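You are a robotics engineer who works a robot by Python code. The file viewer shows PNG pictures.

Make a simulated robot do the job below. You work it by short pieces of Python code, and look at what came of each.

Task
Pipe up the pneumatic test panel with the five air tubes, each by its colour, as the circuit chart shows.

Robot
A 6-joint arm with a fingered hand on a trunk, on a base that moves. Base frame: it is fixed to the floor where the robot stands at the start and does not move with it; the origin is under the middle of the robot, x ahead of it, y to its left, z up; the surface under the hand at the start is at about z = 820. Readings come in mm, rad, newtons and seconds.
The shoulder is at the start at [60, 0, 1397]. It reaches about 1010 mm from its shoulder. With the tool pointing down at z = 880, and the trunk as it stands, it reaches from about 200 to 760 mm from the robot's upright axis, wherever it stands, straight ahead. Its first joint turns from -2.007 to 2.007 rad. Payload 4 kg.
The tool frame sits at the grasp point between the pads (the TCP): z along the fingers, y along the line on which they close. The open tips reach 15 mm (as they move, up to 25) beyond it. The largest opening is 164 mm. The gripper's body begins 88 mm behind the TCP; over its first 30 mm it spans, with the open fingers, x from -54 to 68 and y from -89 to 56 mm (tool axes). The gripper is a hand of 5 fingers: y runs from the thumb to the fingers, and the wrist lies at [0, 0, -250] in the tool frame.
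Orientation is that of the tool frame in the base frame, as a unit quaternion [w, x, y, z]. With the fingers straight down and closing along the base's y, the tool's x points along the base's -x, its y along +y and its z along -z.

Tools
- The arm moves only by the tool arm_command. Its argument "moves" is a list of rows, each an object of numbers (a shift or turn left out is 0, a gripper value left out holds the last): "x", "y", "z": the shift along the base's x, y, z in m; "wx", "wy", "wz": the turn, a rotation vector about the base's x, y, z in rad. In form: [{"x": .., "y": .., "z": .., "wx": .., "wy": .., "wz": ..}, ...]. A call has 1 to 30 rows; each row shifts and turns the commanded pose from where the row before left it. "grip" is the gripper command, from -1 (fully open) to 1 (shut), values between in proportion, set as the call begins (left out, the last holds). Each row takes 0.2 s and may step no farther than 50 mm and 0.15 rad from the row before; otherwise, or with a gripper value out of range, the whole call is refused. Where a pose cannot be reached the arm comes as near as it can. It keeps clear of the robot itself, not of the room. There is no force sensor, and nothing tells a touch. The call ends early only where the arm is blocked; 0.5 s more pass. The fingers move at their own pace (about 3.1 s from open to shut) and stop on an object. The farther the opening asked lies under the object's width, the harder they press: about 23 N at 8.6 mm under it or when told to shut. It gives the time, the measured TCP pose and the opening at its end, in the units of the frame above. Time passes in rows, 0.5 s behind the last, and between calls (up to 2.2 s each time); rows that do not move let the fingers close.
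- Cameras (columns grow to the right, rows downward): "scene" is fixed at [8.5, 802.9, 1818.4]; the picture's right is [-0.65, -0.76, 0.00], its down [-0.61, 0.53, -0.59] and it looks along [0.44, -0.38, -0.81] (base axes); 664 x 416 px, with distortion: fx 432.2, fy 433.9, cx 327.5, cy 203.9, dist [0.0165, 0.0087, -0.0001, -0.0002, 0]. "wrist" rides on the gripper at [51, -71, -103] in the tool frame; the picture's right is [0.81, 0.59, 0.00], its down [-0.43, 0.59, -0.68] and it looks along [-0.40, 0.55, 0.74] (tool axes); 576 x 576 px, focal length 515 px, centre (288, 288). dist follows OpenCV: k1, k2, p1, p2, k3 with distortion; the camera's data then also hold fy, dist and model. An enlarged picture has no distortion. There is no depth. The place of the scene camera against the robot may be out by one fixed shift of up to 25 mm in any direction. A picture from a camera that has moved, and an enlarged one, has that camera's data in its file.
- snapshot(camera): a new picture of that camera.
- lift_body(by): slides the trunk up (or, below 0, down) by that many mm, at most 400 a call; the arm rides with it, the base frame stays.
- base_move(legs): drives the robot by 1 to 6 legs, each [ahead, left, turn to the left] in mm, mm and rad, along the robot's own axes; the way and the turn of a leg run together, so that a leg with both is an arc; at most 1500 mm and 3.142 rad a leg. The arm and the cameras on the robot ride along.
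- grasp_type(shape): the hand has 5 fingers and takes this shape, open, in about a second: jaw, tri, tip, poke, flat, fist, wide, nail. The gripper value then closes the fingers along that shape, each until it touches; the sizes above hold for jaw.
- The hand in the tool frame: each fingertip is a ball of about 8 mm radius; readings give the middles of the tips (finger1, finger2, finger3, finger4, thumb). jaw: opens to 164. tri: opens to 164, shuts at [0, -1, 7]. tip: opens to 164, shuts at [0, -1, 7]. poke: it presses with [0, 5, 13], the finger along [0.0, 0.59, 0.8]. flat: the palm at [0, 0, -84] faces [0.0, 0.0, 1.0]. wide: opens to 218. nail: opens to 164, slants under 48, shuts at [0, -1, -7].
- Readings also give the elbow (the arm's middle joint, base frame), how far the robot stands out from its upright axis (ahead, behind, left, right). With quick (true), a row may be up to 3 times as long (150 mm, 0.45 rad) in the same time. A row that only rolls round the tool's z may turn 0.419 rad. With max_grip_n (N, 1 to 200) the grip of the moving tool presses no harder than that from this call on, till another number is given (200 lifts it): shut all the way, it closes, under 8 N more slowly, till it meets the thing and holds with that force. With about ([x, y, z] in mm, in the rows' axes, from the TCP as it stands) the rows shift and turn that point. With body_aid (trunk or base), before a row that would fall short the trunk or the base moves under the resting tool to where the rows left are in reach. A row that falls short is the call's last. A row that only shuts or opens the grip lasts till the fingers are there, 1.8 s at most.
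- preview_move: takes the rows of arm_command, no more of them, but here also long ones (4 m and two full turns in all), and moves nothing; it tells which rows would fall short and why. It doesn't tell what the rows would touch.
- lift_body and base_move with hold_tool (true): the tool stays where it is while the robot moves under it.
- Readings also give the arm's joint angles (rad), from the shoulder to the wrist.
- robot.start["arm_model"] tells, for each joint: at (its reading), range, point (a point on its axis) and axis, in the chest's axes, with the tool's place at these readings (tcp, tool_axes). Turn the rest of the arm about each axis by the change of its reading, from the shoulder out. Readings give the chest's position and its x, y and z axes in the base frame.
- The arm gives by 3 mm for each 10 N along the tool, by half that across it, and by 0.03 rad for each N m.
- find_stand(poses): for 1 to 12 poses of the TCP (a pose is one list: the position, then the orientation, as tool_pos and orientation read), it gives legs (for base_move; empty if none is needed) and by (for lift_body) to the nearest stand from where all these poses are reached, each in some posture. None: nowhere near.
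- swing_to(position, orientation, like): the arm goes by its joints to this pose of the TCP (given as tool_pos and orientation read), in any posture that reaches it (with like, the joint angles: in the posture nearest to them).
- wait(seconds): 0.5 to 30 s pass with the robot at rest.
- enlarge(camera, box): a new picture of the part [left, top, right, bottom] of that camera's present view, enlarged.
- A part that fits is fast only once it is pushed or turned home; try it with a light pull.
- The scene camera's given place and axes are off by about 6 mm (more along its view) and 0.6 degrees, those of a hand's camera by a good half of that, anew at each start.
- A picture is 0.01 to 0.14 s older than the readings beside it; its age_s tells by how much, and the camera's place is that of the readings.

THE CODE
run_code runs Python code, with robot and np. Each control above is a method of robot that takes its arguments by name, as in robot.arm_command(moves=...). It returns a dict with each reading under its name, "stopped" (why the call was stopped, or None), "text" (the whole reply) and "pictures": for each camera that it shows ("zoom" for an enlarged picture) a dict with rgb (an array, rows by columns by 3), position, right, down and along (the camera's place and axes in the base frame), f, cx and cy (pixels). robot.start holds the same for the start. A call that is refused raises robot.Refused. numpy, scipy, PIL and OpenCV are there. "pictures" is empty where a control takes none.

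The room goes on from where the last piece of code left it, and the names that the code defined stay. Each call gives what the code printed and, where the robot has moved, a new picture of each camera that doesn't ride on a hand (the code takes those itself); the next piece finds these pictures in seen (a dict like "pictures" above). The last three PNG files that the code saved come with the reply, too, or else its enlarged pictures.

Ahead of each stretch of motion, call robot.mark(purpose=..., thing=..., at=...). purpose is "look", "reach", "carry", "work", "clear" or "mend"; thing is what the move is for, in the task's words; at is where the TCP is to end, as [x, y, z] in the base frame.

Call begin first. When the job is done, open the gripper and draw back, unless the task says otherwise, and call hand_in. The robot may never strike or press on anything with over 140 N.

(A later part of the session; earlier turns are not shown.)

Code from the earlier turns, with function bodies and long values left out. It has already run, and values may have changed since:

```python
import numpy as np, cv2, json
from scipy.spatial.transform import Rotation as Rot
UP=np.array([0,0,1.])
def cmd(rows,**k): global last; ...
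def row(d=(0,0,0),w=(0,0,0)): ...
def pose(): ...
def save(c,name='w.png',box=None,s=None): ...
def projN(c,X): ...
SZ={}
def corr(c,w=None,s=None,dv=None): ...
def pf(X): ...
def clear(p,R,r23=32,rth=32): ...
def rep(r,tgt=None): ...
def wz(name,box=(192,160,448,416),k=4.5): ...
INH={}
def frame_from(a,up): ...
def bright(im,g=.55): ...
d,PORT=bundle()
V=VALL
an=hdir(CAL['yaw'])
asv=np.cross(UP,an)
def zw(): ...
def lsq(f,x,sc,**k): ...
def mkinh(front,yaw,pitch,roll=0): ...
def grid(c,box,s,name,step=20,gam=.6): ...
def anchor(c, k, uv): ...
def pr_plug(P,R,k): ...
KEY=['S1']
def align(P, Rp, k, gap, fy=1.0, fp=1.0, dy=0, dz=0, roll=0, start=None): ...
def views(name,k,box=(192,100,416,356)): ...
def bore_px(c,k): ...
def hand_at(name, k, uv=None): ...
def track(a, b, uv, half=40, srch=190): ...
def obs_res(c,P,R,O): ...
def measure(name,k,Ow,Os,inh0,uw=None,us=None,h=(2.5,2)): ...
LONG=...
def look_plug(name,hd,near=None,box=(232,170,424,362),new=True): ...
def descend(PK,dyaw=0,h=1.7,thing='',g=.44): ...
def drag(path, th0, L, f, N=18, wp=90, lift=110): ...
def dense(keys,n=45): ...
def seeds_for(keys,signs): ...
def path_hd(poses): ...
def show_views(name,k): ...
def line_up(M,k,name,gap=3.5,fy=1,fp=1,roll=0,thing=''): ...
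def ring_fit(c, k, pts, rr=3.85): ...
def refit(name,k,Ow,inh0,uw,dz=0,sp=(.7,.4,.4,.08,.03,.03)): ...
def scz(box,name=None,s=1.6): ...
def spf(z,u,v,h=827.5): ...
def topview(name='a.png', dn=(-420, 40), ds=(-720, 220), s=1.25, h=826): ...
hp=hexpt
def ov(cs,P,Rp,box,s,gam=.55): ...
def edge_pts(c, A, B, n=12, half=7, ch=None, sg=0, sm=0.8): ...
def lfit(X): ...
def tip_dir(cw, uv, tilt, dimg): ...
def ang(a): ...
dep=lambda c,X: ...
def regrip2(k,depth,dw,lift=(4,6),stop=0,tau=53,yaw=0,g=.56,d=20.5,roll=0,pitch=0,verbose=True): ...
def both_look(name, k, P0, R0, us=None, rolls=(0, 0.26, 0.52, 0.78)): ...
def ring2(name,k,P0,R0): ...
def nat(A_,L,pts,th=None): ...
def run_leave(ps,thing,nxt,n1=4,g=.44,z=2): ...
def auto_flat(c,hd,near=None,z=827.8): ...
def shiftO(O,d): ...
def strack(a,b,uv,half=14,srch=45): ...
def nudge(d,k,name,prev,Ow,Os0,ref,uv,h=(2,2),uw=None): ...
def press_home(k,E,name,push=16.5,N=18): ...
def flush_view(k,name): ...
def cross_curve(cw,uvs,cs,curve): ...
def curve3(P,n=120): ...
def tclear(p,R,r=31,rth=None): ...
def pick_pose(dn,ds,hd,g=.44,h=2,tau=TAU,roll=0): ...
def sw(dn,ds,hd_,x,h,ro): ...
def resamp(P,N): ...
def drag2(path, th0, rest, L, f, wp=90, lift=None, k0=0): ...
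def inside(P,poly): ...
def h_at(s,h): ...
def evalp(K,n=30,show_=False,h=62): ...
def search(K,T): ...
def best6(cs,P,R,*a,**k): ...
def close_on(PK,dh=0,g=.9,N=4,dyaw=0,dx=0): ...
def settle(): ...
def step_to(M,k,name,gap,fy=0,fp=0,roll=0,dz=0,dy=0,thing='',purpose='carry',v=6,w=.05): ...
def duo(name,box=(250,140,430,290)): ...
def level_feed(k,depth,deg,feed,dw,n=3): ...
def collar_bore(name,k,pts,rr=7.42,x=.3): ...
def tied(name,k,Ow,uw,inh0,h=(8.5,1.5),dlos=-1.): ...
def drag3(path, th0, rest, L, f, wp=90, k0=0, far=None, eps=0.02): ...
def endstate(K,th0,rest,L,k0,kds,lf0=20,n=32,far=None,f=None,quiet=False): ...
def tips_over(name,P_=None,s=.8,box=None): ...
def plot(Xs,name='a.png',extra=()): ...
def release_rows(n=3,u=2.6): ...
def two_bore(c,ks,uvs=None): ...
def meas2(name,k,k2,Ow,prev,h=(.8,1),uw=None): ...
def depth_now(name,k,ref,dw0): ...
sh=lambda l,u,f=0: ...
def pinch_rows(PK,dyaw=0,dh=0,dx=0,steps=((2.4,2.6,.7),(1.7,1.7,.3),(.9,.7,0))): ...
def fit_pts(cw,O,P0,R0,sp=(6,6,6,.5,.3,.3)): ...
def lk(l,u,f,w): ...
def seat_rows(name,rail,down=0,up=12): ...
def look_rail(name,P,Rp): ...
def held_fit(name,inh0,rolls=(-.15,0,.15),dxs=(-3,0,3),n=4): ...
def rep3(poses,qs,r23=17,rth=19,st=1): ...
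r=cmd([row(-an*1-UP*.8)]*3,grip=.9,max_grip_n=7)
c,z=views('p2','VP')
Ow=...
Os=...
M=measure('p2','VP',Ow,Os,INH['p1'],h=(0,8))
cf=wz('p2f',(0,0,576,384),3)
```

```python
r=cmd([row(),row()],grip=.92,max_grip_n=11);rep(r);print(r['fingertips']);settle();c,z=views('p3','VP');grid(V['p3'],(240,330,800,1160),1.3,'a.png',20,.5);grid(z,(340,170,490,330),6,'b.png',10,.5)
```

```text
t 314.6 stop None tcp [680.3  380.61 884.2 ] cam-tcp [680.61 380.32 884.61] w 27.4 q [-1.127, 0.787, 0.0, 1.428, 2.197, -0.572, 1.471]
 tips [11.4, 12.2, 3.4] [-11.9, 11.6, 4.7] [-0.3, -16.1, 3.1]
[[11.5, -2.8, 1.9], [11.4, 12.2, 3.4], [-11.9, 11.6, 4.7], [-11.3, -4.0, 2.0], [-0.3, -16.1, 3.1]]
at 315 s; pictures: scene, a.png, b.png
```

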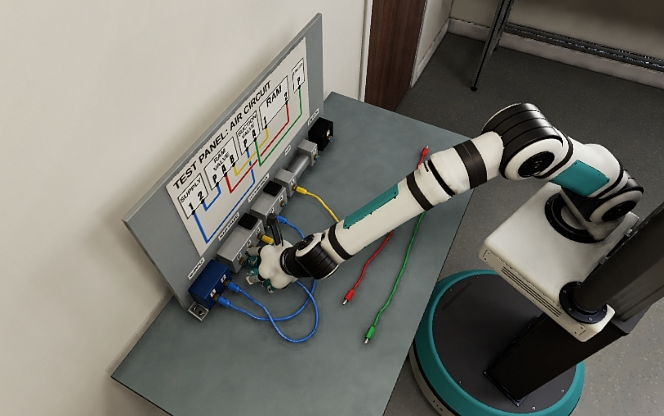

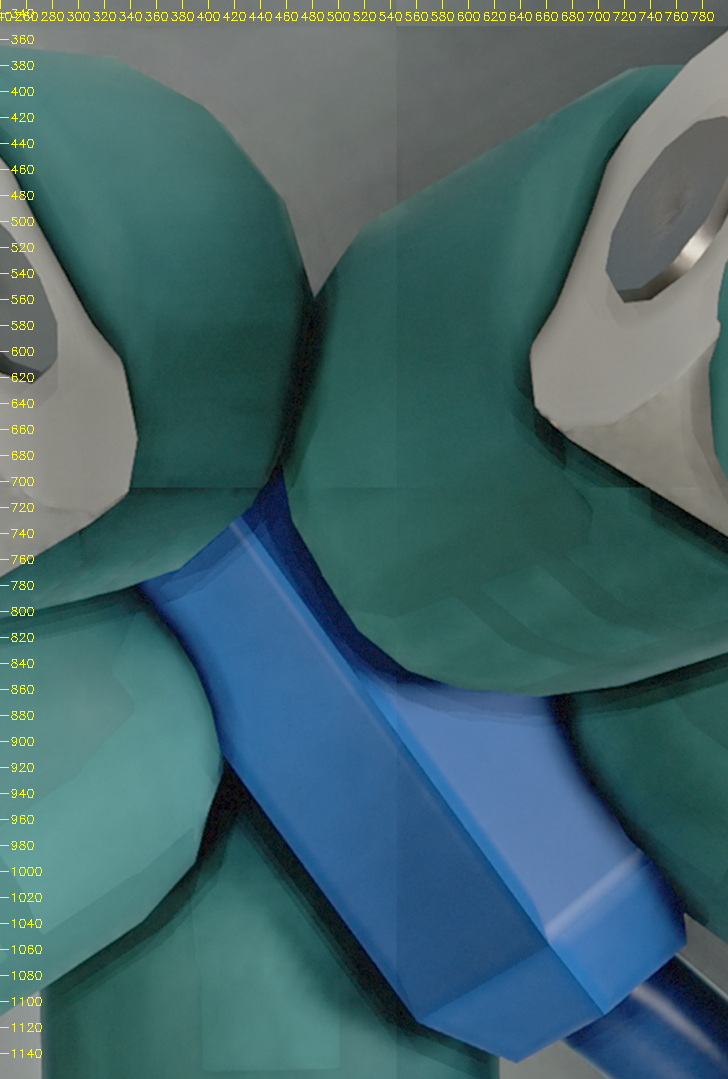

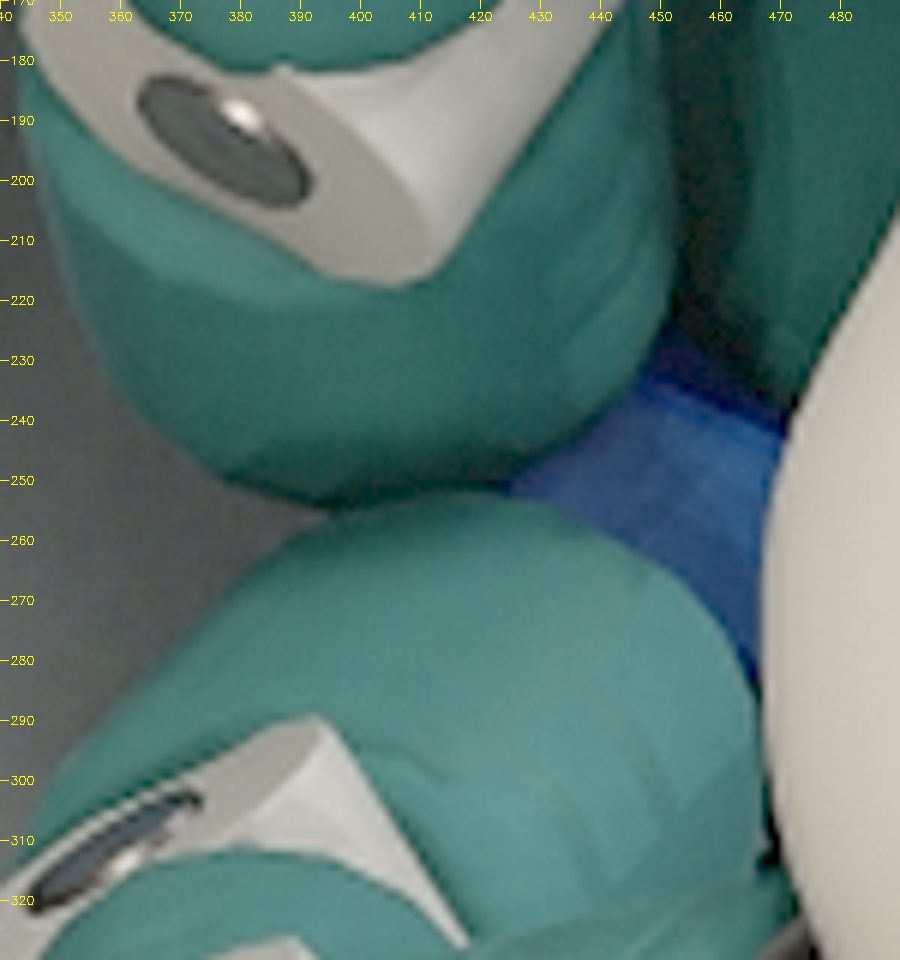

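```python
P,Rp,p,R,dw=M;g=align(P,Rp,'VP',6,.9,-.2,start=(p,R));d=g[0]-p;rv=Rot.from_matrix(g[1]@R.T).as_rotvec();print(pf(PORT['S1']+d).round(1),np.degrees(rv).round(1),clear(*g,17,17),clear(g[0]+an*9,g[1],17,17))
rows=[row(d*x,rv*x) for x in(.2,.3,.3,.2)]
robot.mark(purpose='carry',thing='second blue tube to '+LONG['VP'],at=g[0].tolist());r=cmd(rows,grip=.9,max_grip_n=5);print(r['fingertips']);settle()
c,z=views('p4','VP');cf=wz('p4f',(0,0,576,384),3);save(bright(c['rgb'],.7),'c.png',s=.6);grid(V['p4'],(300,640,800,1160),2,'a.png',20,.5);grid(z,(290,160,460,310),6,'b.png',10,.5)
```

```text
[[11.3  0.9 -8.9]] [ 1.1 -2.4 -5.8] (np.float64(8.4), 'th', 'VP') (np.float64(-0.6), 'th', 'VP')
[[12.9, -2.6, 2.7], [13.4, 13.4, 4.3], [-12.3, 13.3, 4.7], [-13.1, -3.8, 2.9], [-0.2, -17.3, 3.5]]
at 316 s; pictures: scene, c.png, a.png, b.png
```

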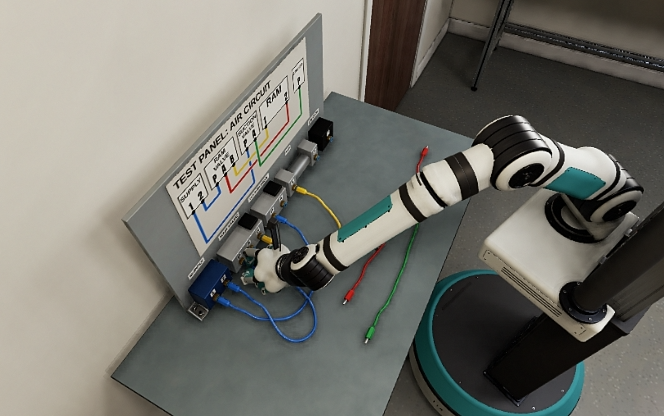

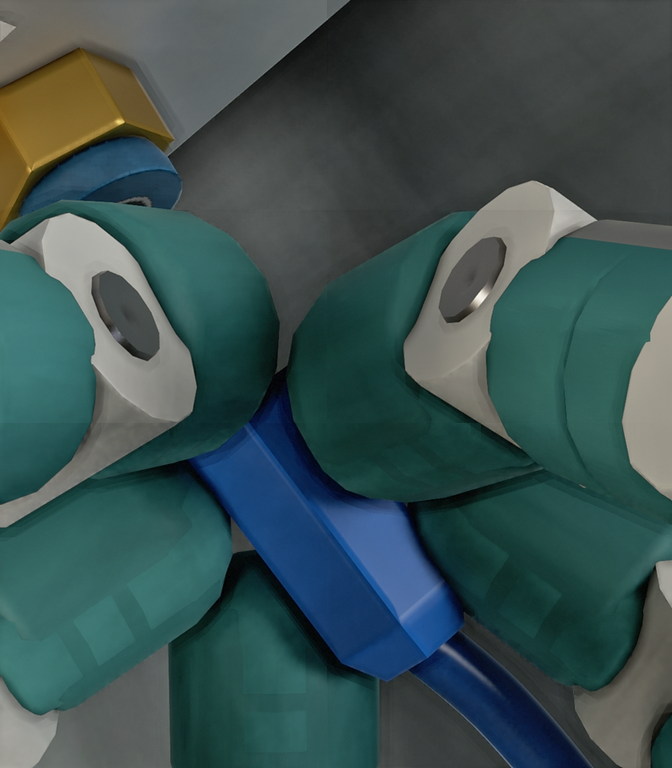

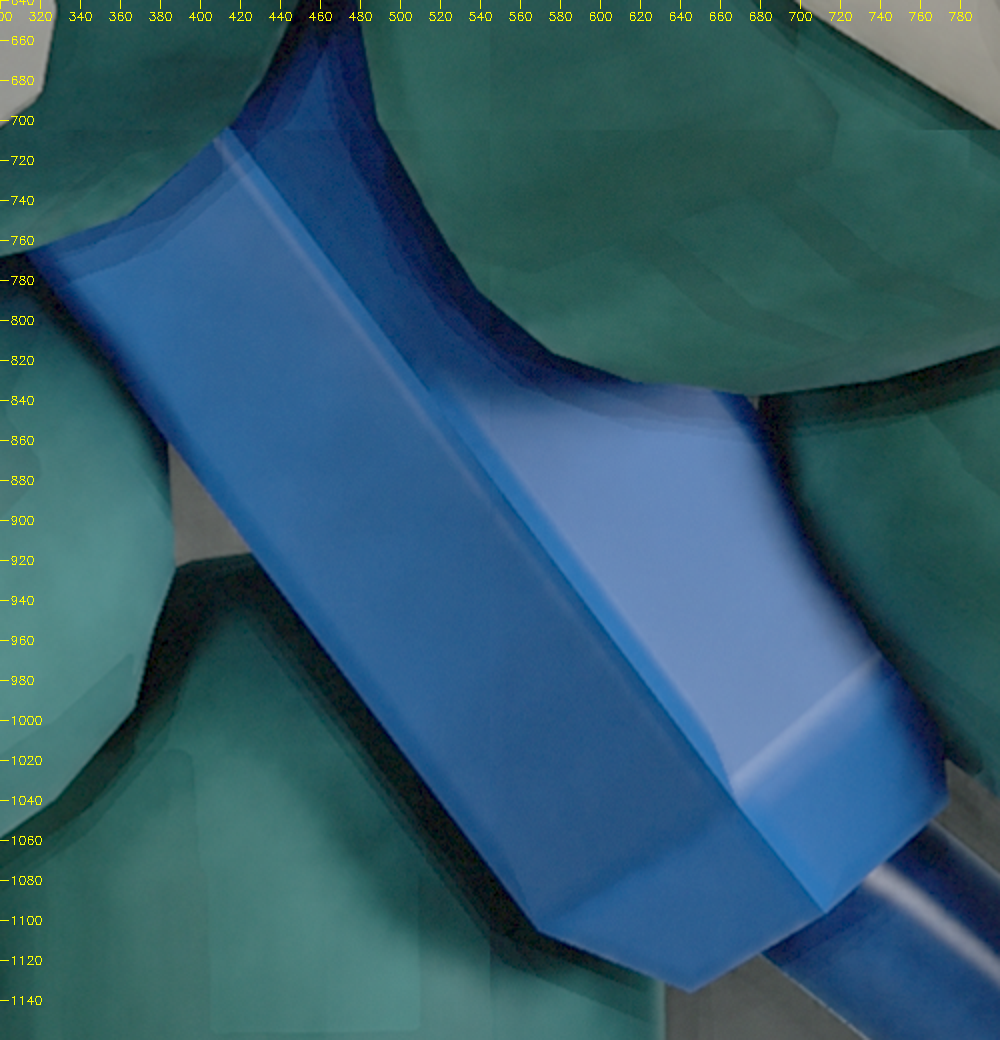

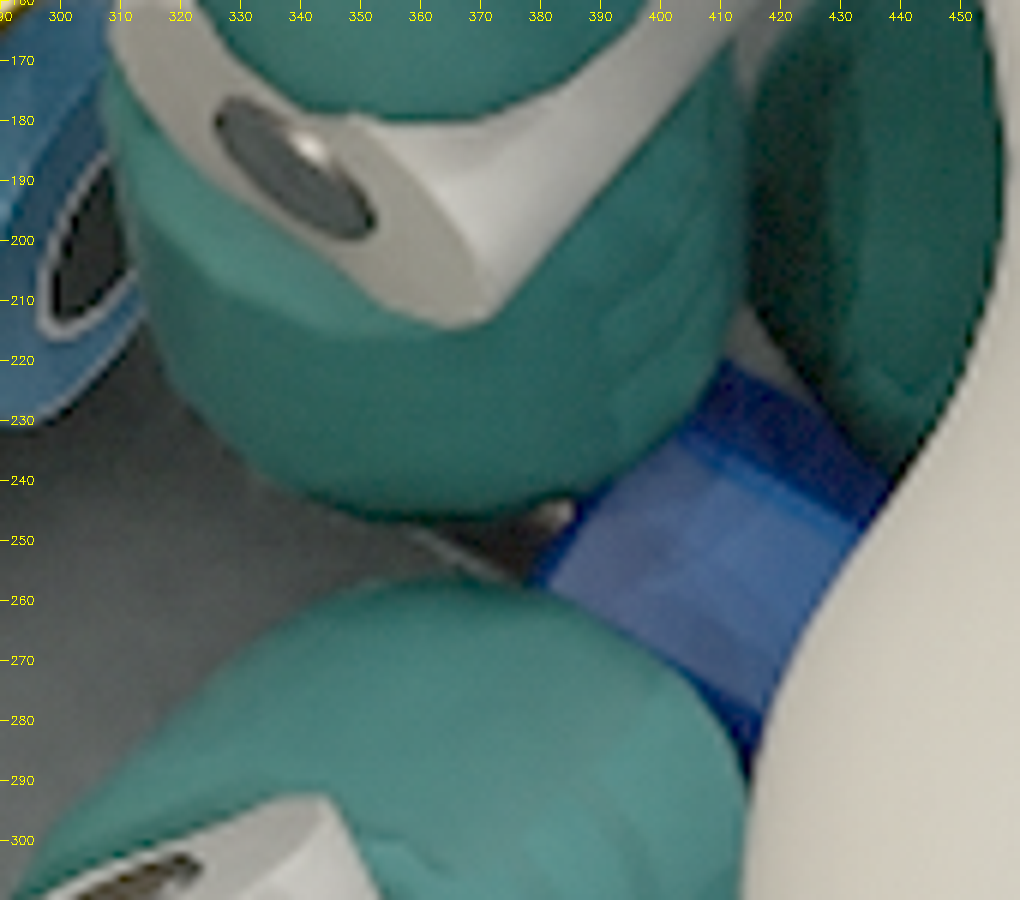

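```python
def uw_from(name,k,k2,dl=-.5):
    cf=V[name+'f'];cw,dw=anchor(cf,k2,bore_px(cf,k2));los=PORT[k2]-cw['position'];dw=dw+los/np.linalg.norm(los)*dl;c2=corr(V[name]);c2['position']=cw['position']+los/np.linalg.norm(los)*dl;return projN(c2,PORT[k][None])[0]
usP=bore_px(SZ['p1'],'VP');uw=uw_from('p4','VP','VA');print(uw,uw_from('p2','VP','VA'),bore_px(V['p2'],'VP'))
Ow=[('p',hp(-24,60),(668,1042),1.5),('p',hp(-24,0),(570,1106),1.5),('p',hp(-28,0,5),(646,1136),1.5),('p',hp(-28,60,5),(713,1096),1.5),('p',hp(-28,120,5),(774,1041),2),('l',(hp(-24,60),hp(0,60)),[(415,707),(515,842),(606,960)],2),('l',(hp(-24,0),hp(0,0)),[(385,862),(427,917)],1)]
Os=[('s',-1,[(358,248),(376,257.5)],.6),('l',(hp(-24,120),hp(0,120)),[(411,219.5),(428,229.5)],.5),('l',(hp(-24,60),hp(0,60)),[(403,231.5),(433,249)],1),('l',(hp(-24,0),hp(0,0)),[(402,272),(416,280.5)],1.2),('l',(hp(0,0),hp(0,60)),[(378,257),(388,241)],.8)]
M=measure('p4','VP',Ow,Os,INH['p2'],uw=uw,us=usP,h=(0,8))
```

```text
[187.4  370.67] [196.36 183.33] [196.99 186.99]
bore px [187.4 370.7] offset [-0.9  0.5 -0.2]
res [ 0.9  0.8 -0.6 -0.9 -0.4 -0.4 -0.3 -0.   0.3 -0.2 -0.2 -1.  -0.2  0.2  0.4  0.8  2.1 -1.3 -1.6 -0.5 -0.6  1.3  1.  -0.6 -0.5  0.  -0.   0.1  0.2  0.1 -0.
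  0.3 -3.  -0.3]
sd [0.11 0.11 0.21 0.01 0.01 0.01 0.38] dlos 0.31
tip rel port (in,left,up) [-5.9  0.7 -1.7] yaw(left+),pitch(down+),roll [  1.2 -14.1  47.7]
front(level frame) [13.49  2.24 -2.73] tip [26.25  3.8   1.39] yaw,pitch(down+),roll [  6.96 -17.76  46.72]
   finger 1 in plug frame [-23.27 -11.24   7.49]
   finger 2 in plug frame [-20.02   5.3  -11.91]
   finger 4 in plug frame [4.55 7.41 9.9 ]
at 316 s; pictures: a.png
```

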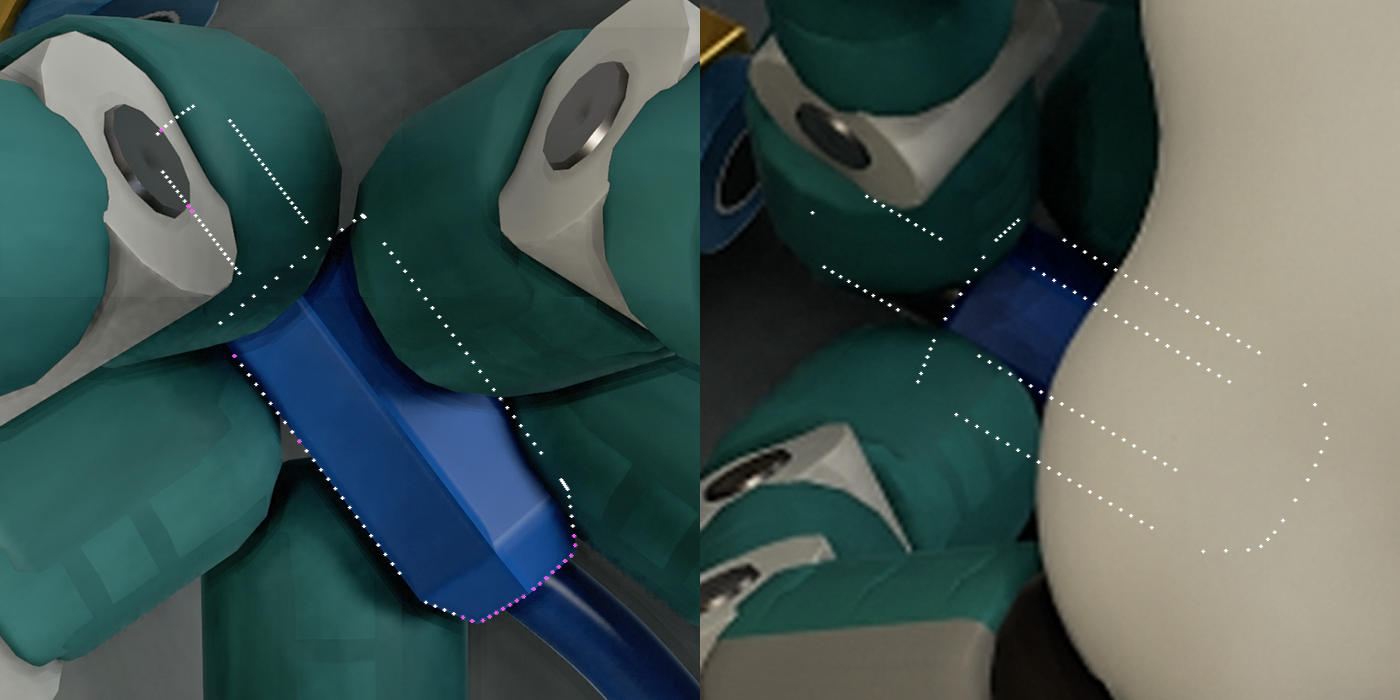

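```python
def joint(cw,Ow,cs,Os,P0,R0,tool,tips,sp=(4,3,3,.25,.25,.3),h=(4,2.5)):
    piv=np.array([-19,0,0.]);mk=lambda x:(lambda Rr:(P0+R0@(x[:3]+piv)-Rr@piv,Rr))(R0@Rot.from_rotvec(x[3:6]).as_matrix())
    los=PORT[KEY[0]]-cw['position'];los/=np.linalg.norm(los);mid=tool[0]+tool[1]@(np.array(tips[1])+np.array(tips[2]))/2
    def f(x):
        P,R=mk(x);c2=dict(cw);c2['position']=cw['position']+los*x[6];m=frame_from(R[:,0],UP).T@(mid+los*x[6]-P)
        return np.r_[obs_res(c2,P,R,Ow),obs_res(cs,P,R,Os) if Os else [],x[:6]/np.array(sp),x[6]/1.,m[1]/1.,(m[2]-h[0])/h[1]]
    o=lsq(f,np.zeros(7),[.3,.3,.3,.02,.02,.02,.3]);P,R=mk(o.x);C=np.linalg.pinv(o.jac.T@o.jac)
    print('res',o.fun.round(1));print('sd',np.sqrt(np.diag(C)).round(2),'dlos',o.x[6].round(2));return P,R,los*o.x[6]
uw=uw+[.6,3.6];M=measure('p4','VP',Ow,Os,INH['p4'],uw=uw,us=usP,h=(-2,3))
```

```text
bore px [188.  374.3] offset [-0.8  0.4 -0.2]
res [ 0.9  0.9 -0.5 -0.8 -0.4 -0.2 -0.4  0.   0.2 -0.1 -0.2 -0.9 -0.2  0.2  0.4  0.9  2.2 -1.2 -1.6 -0.5 -0.7  1.2  0.9 -0.2 -0.1 -0.  -0.1 -0.1  0.   0.  -0.
  0.1 -0.5 -0.5]
sd [0.12 0.11 0.2  0.01 0.01 0.01 0.38] dlos 0.12
tip rel port (in,left,up) [-5.8  0.6 -1.7] yaw(left+),pitch(down+),roll [  1.2 -14.   47.8]
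front(level frame) [13.5   2.37 -3.01] tip [26.27  3.93  1.09] yaw,pitch(down+),roll [  7.   -17.7   46.85]
   finger 1 in plug frame [-23.22 -11.12   7.77]
   finger 2 in plug frame [-19.96   5.39 -11.66]
   finger 4 in plug frame [ 4.59  7.56 10.17]
at 316 s; pictures: a.png
```

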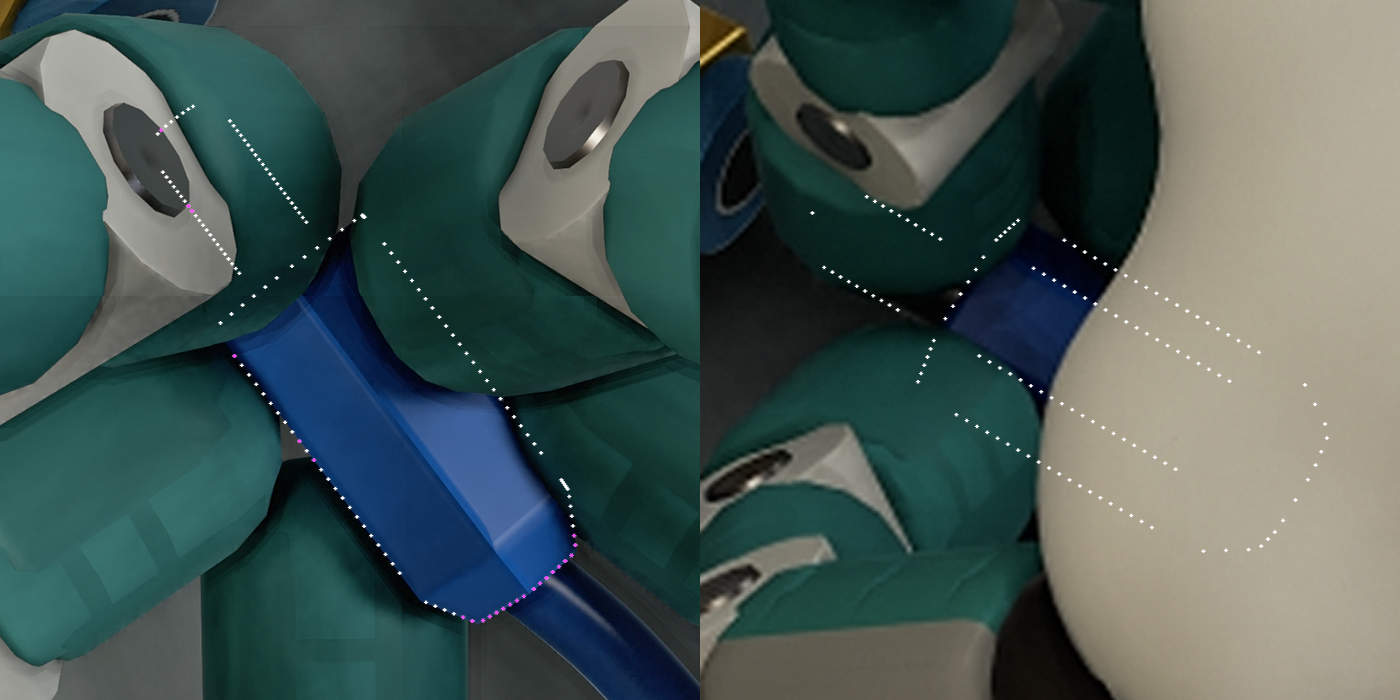

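```python
robot.mark(purpose='work',thing='put the stem into '+LONG['VP'],at=(pose()[0]+an*9).tolist())
r=cmd([row(an*2.6-asv*.4+UP*1.0),row(an*2.6-asv*.2+UP*.5),row(an*2+UP*.2),row(an*1.6+UP*.2)]);print(r['fingertips']);settle()
def state(name,k,k2,ref,uv=(690,1090),du=(0,0)):
    views(name,k);wz(name+'f',(0,0,576,384),3);uw=uw_from(name,k,k2)+du;p,R,dw,cw=hand_at(name,k,uw);t_,sc=track(ref,name,uv,40,90);print('plug px',t_-np.array(uv),sc,end='  rigid: ');pr_plug(p+R@INH[ref][0],R@INH[ref][1],k);return uw
uw=state('p5','VP','VA','p4',du=(.6,3.6));save(np.hstack([bright(V[n]['rgb'][100:1200,60:860],.6) for n in('p4','p5')]),'a.png',s=.8);grid(SZ['p5'],(260,150,430,300),6,'b.png',10,.5)
```

```text
[[12.7, -3.9, 2.8], [13.4, 12.8, 5.2], [-12.3, 13.3, 4.7], [-13.1, -3.8, 2.9], [0.4, -17.1, 5.3]]
bore px [266.  489.2] offset [-1.9  0.1 -0.7]
plug px [ 2 -3] 0.99  rigid: tip rel port (in,left,up) [ 1.7  0.7 -0.7] yaw(left+),pitch(down+),roll [  1.2 -14.1  47.8]
at 317 s; pictures: scene, a.png, b.png
```

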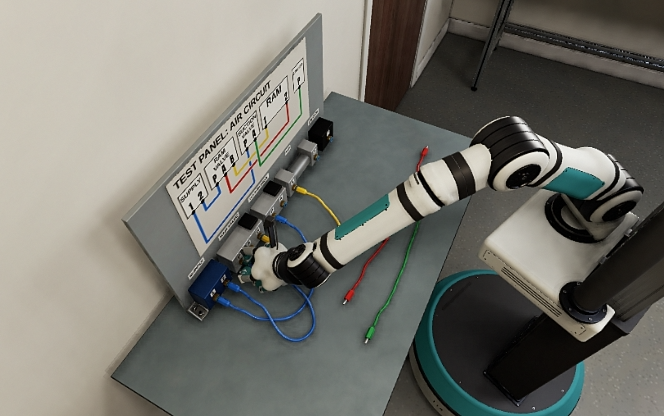

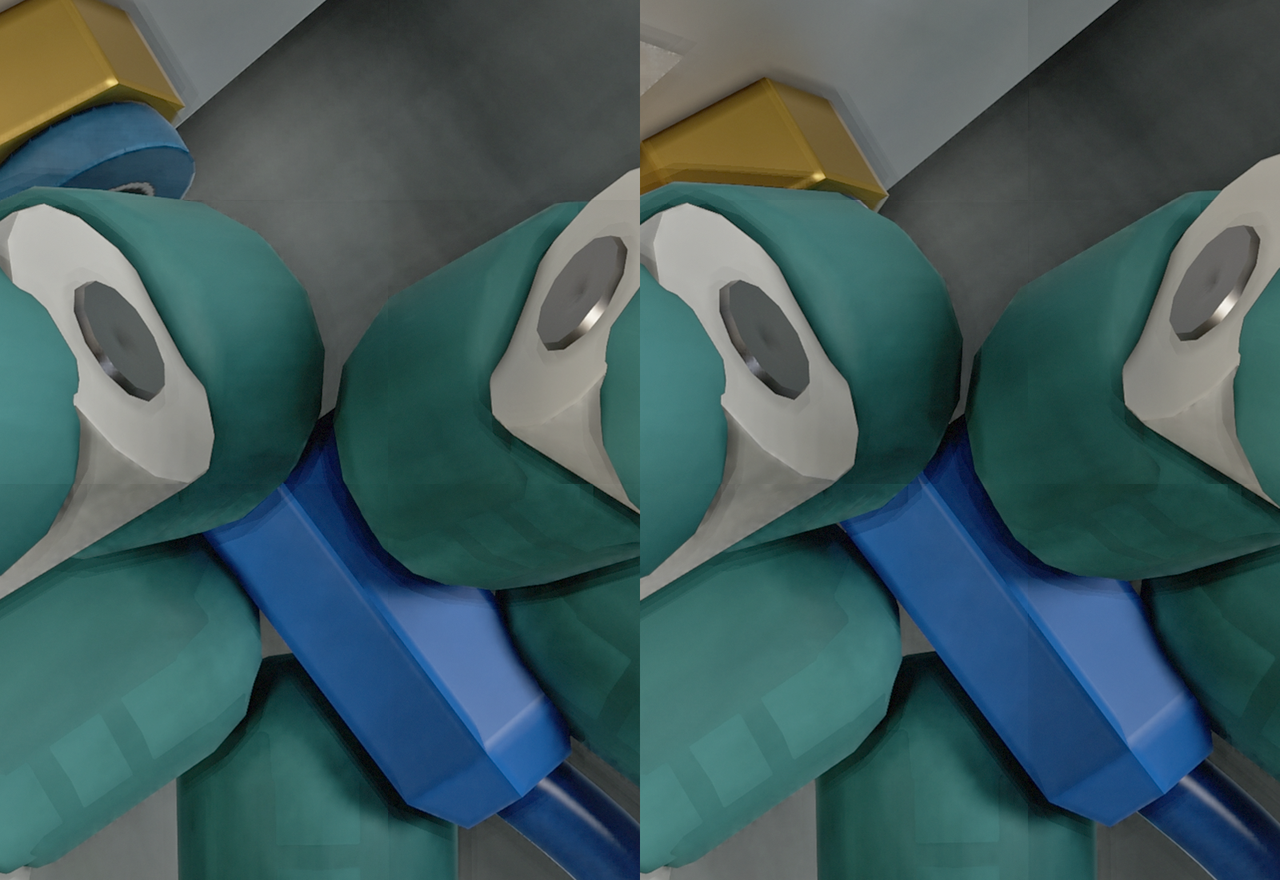

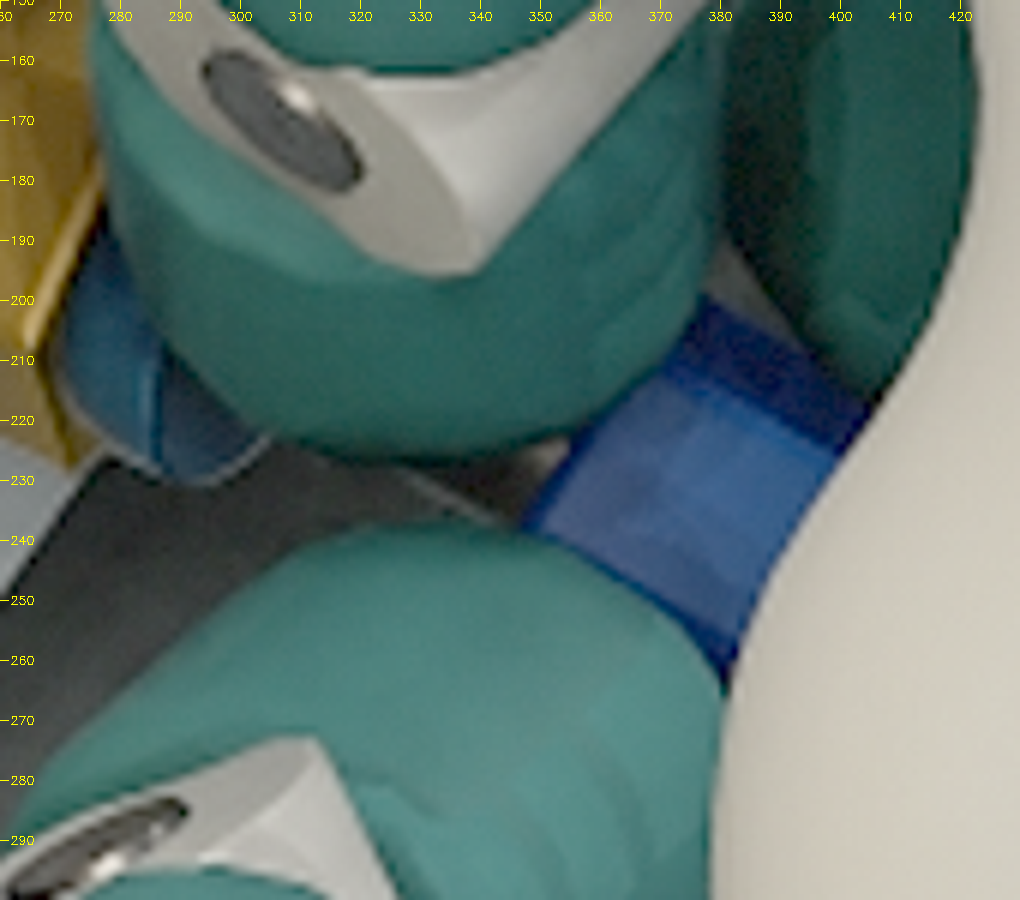

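```python
r=cmd([row(an*1.1+UP*.6-asv*.3),row(an*1.0+UP*.5)]);print(r['fingertips']);settle()
uw=state('p6','VP','VA','p4',du=(.6,3.6));save(np.hstack([bright(V[n]['rgb'][100:1200,60:860],.6) for n in('p5','p6')]),'a.png',s=.8);grid(SZ['p6'],(260,150,430,300),6,'b.png',10,.5);print(strack('p5','p6',(365,228)))
```

```text
[[12.7, -3.9, 2.8], [13.4, 12.8, 5.2], [-12.1, 14.0, 4.8], [-13.1, -3.8, 2.9], [0.1, -17.6, 4.2]]
bore px [281.1 524.5] offset [-0.4  0.5  0.1]
plug px [12  4] 0.99  rigid: tip rel port (in,left,up) [ 3.7  0.4 -0.6] yaw(left+),pitch(down+),roll [  1.2 -13.9  47.9]
(array([-3.44, -4.94]), np.float32(0.99542105))
at 318 s; pictures: scene, a.png, b.png
```

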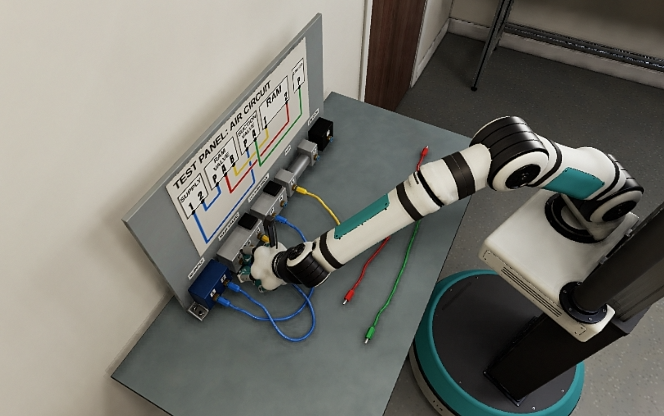

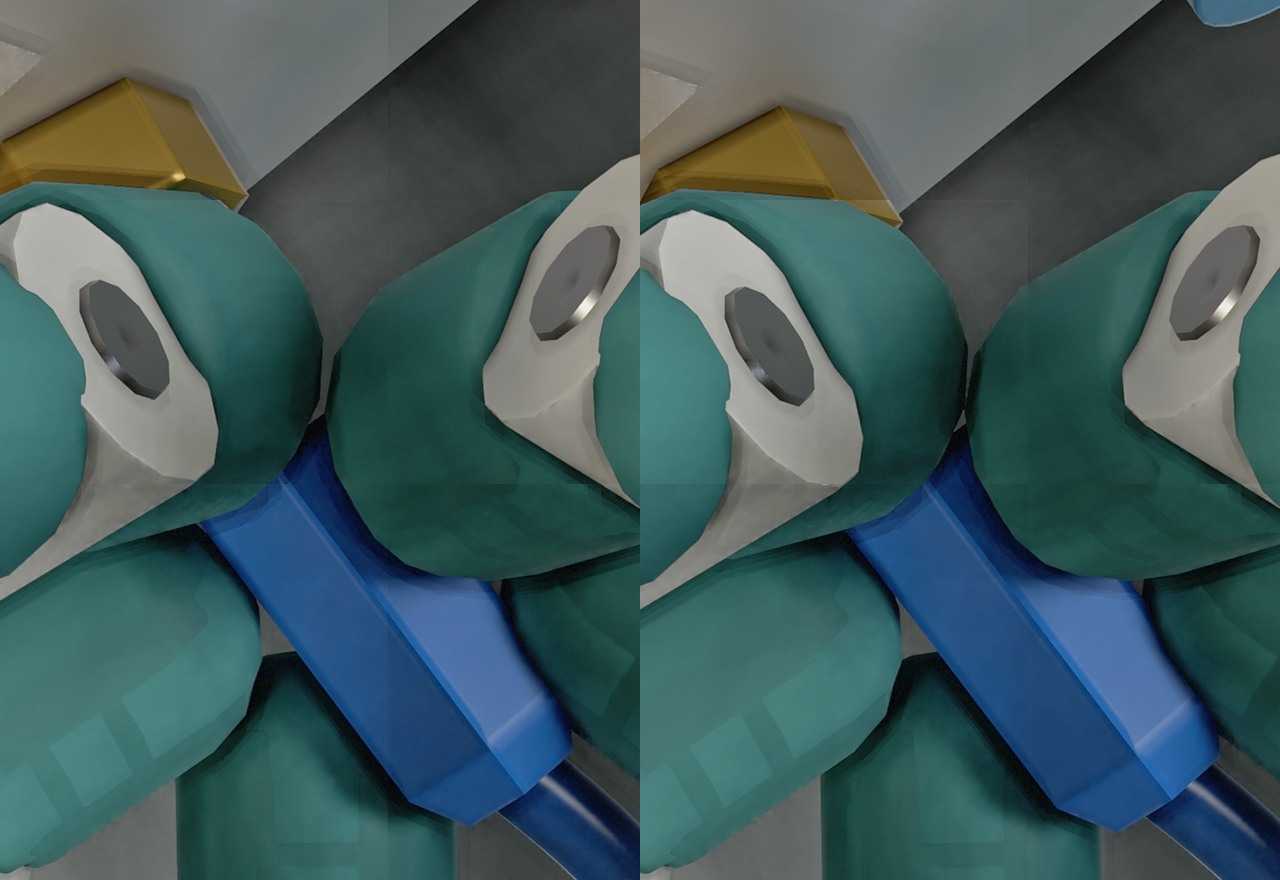

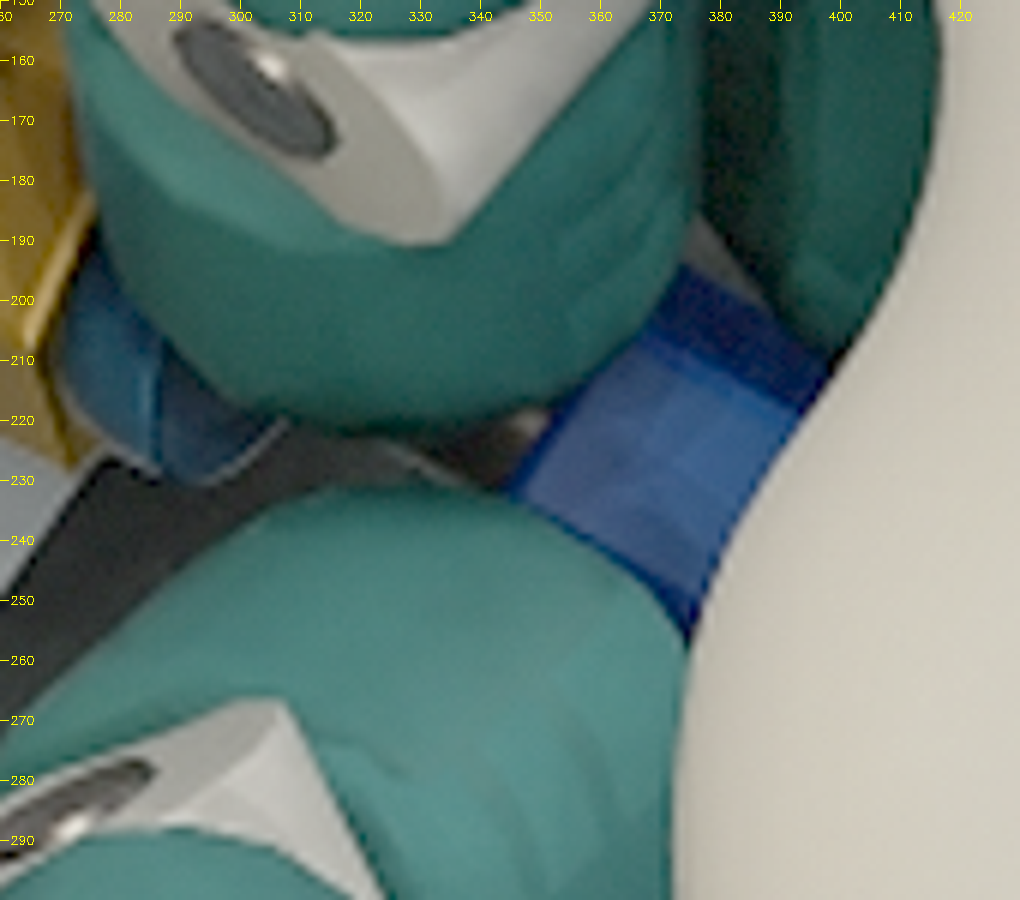

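```python
r=cmd([row(UP*1.6+an*.2),row(UP*1.8+an*.2),row(UP*1.8+an*.2)]);print(r['fingertips']);settle()
uw=state('p7','VP','VA','p4',du=(.6,3.6));grid(V['p7'],(300,640,800,1160),2,'a.png',20,.5);grid(SZ['p7'],(260,130,430,280),6,'b.png',10,.5);print(strack('p6','p7',(362,223)))
```

```text
[[12.7, -3.9, 2.8], [13.4, 12.8, 5.2], [-12.1, 14.0, 4.8], [-13.1, -3.8, 2.9], [0.1, -17.6, 4.2]]
bore px [362.4 542.4] offset [-1.3  0.3 -0.3]
plug px [-5 28] 0.82  rigid: tip rel port (in,left,up) [5.1 1.4 5.7] yaw(left+),pitch(down+),roll [  1.2 -14.   47.9]
(array([-11.56, -12.44]), np.float32(0.88067997))
at 325 s; pictures: scene, a.png, b.png
```

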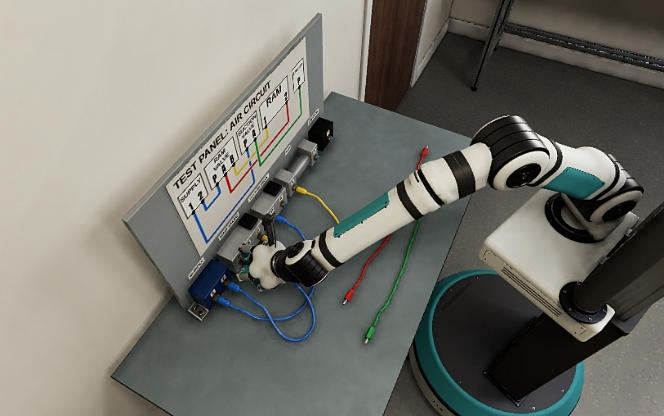

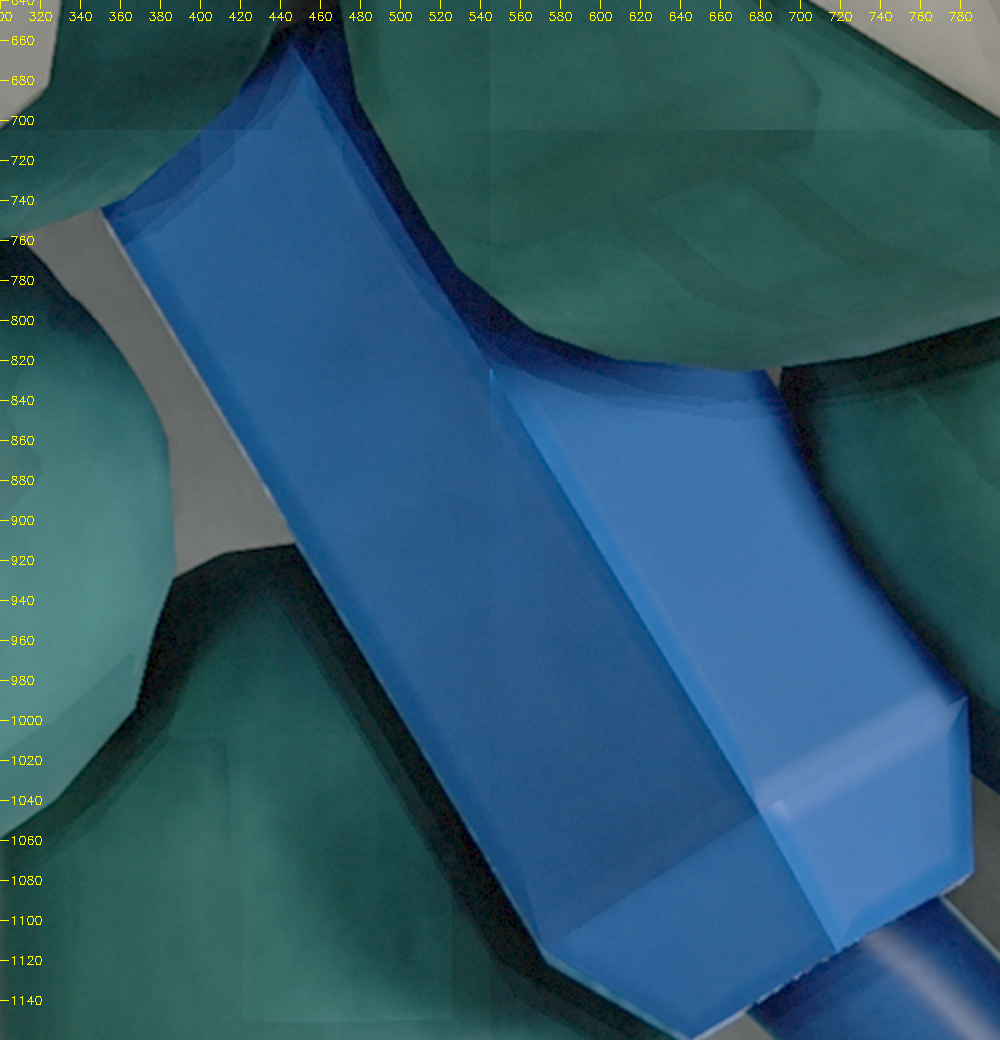

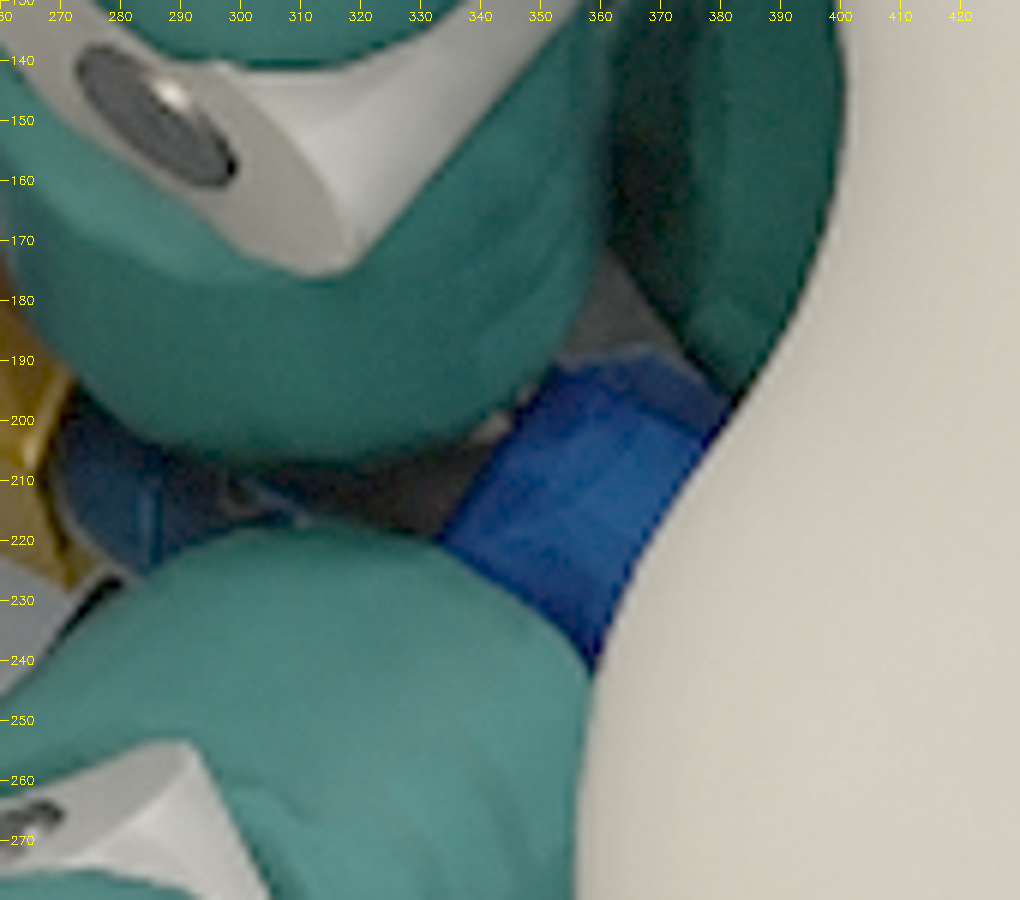

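```python
Ow=[('p',hp(-24,60),(681,1047),1.5),('p',hp(-24,0),(572,1119),1.5),('p',hp(-28,0,5),(648,1160),2),('p',hp(-28,60,5),(719,1116),1.5),('p',hp(-28,120,5),(787,1075),2),('p',hp(-24,120),(784,989),2),('l',(hp(-24,60),hp(0,60)),[(447,662),(547,830)],2),('l',(hp(-24,0),hp(0,0)),[(352,744),(448,912)],1)]
Os=[('s',-1,[(303,211),(312,216.5)],.8),('p',hp(0,120),(367,188.5),.8),('l',(hp(-24,120),hp(0,120)),[(381,196.5)],.5),('l',(hp(0,0),hp(0,60)),[(333.5,219.5),(345,202)],.8)]
M=measure('p7','VP',Ow,Os,mkinh((13.5,1,-7),4,-8,46),uw=uw,us=usP,h=(-2,3))
```

```text
bore px [362.4 542.4] offset [-1.3  0.3 -0.3]
res [ 0.2  1.5  0.6 -2.1 -0.8  0.1 -0.1  0.8 -0.7  0.8 -0.4  0.4  0.1 -0.6  1.6 -2.4  1.5  0.8 -0.1 -0.3 -1.2  0.7  0.5 -0.2  0.3  0.3  0.5  0.1 -0.  -0.2 -0.4
 -0.9]
sd [0.13 0.17 0.27 0.01 0.01 0.01 0.45] dlos -0.25
tip rel port (in,left,up) [ 4.2 -0.1 -0. ] yaw(left+),pitch(down+),roll [-0.9 -2.9 54.4]
front(level frame) [12.55  1.32 -6.46] tip [25.91  2.42 -4.89] yaw,pitch(down+),roll [ 4.71 -6.68 53.6 ]
   finger 1 in plug frame [-19.25 -11.26   8.14]
   finger 2 in plug frame [-18.34   3.3  -12.81]
   finger 4 in plug frame [ 4.3  11.98 10.85]
at 325 s; pictures: a.png
```

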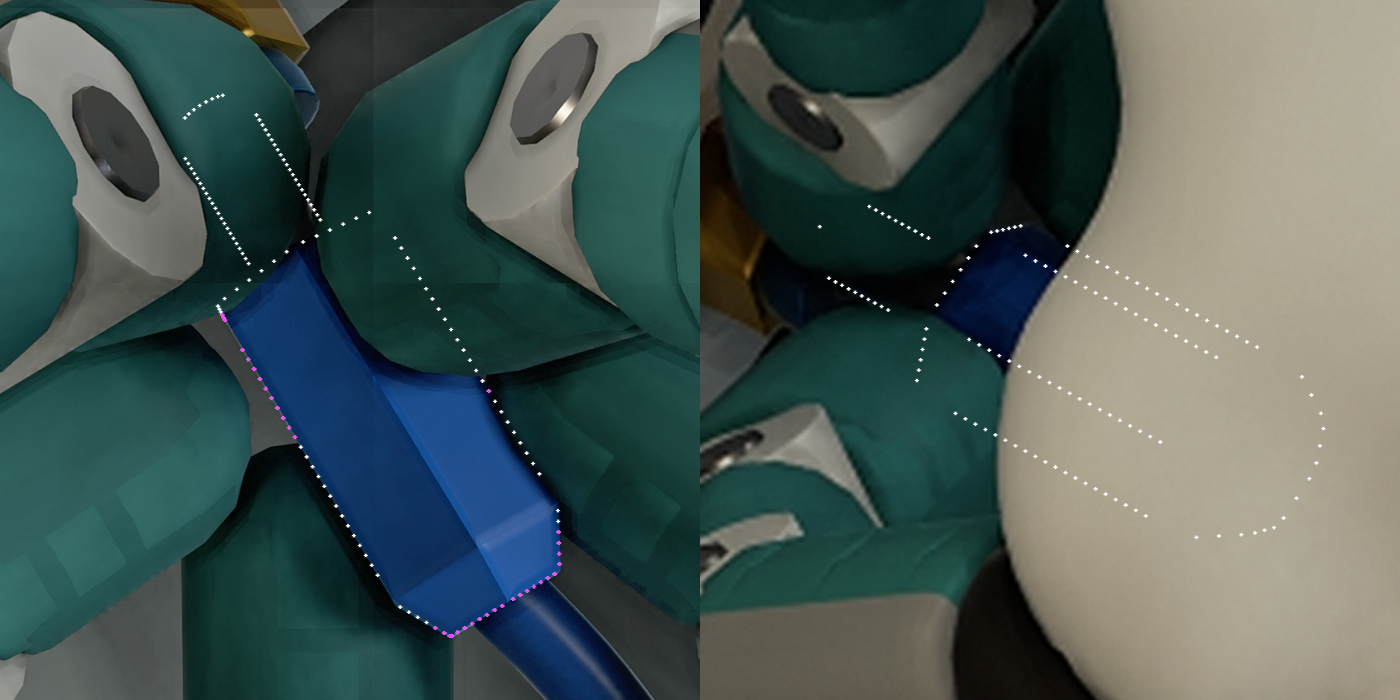

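```python
r=cmd([row(UP*.9+an*.8),row(UP*.6+an*1.4),row(an*1.5),row(an*1.3)]);print(r['fingertips']);settle()
views('p8','VP');wz('p8f',(0,0,576,384),3);grid(V['p8'],(300,640,820,1200),1.9,'a.png',20,.5);grid(SZ['p8'],(250,120,420,270),6,'b.png',10,.5);print(strack('p7','p8',(352,207)),track('p7','p8',(690,1100),40,90),bore_px(V['p8f'],'VA'),pf(V['p8']['read'][0])-pf(V['p7']['read'][0]))
```

```text
[[12.0, -3.8, 3.1], [11.6, 12.3, 4.5], [-9.4, 12.5, 4.3], [-13.0, -4.2, 2.8], [0.1, -17.6, 4.2]]
(array([31.94,  8.44]), np.float32(0.6395738)) (array([ 713, 1186]), 0.97) [1182.19  402.47] [[ 3.76 -0.82 -0.4 ]]
at 335 s; pictures: scene, a.png, b.png
```

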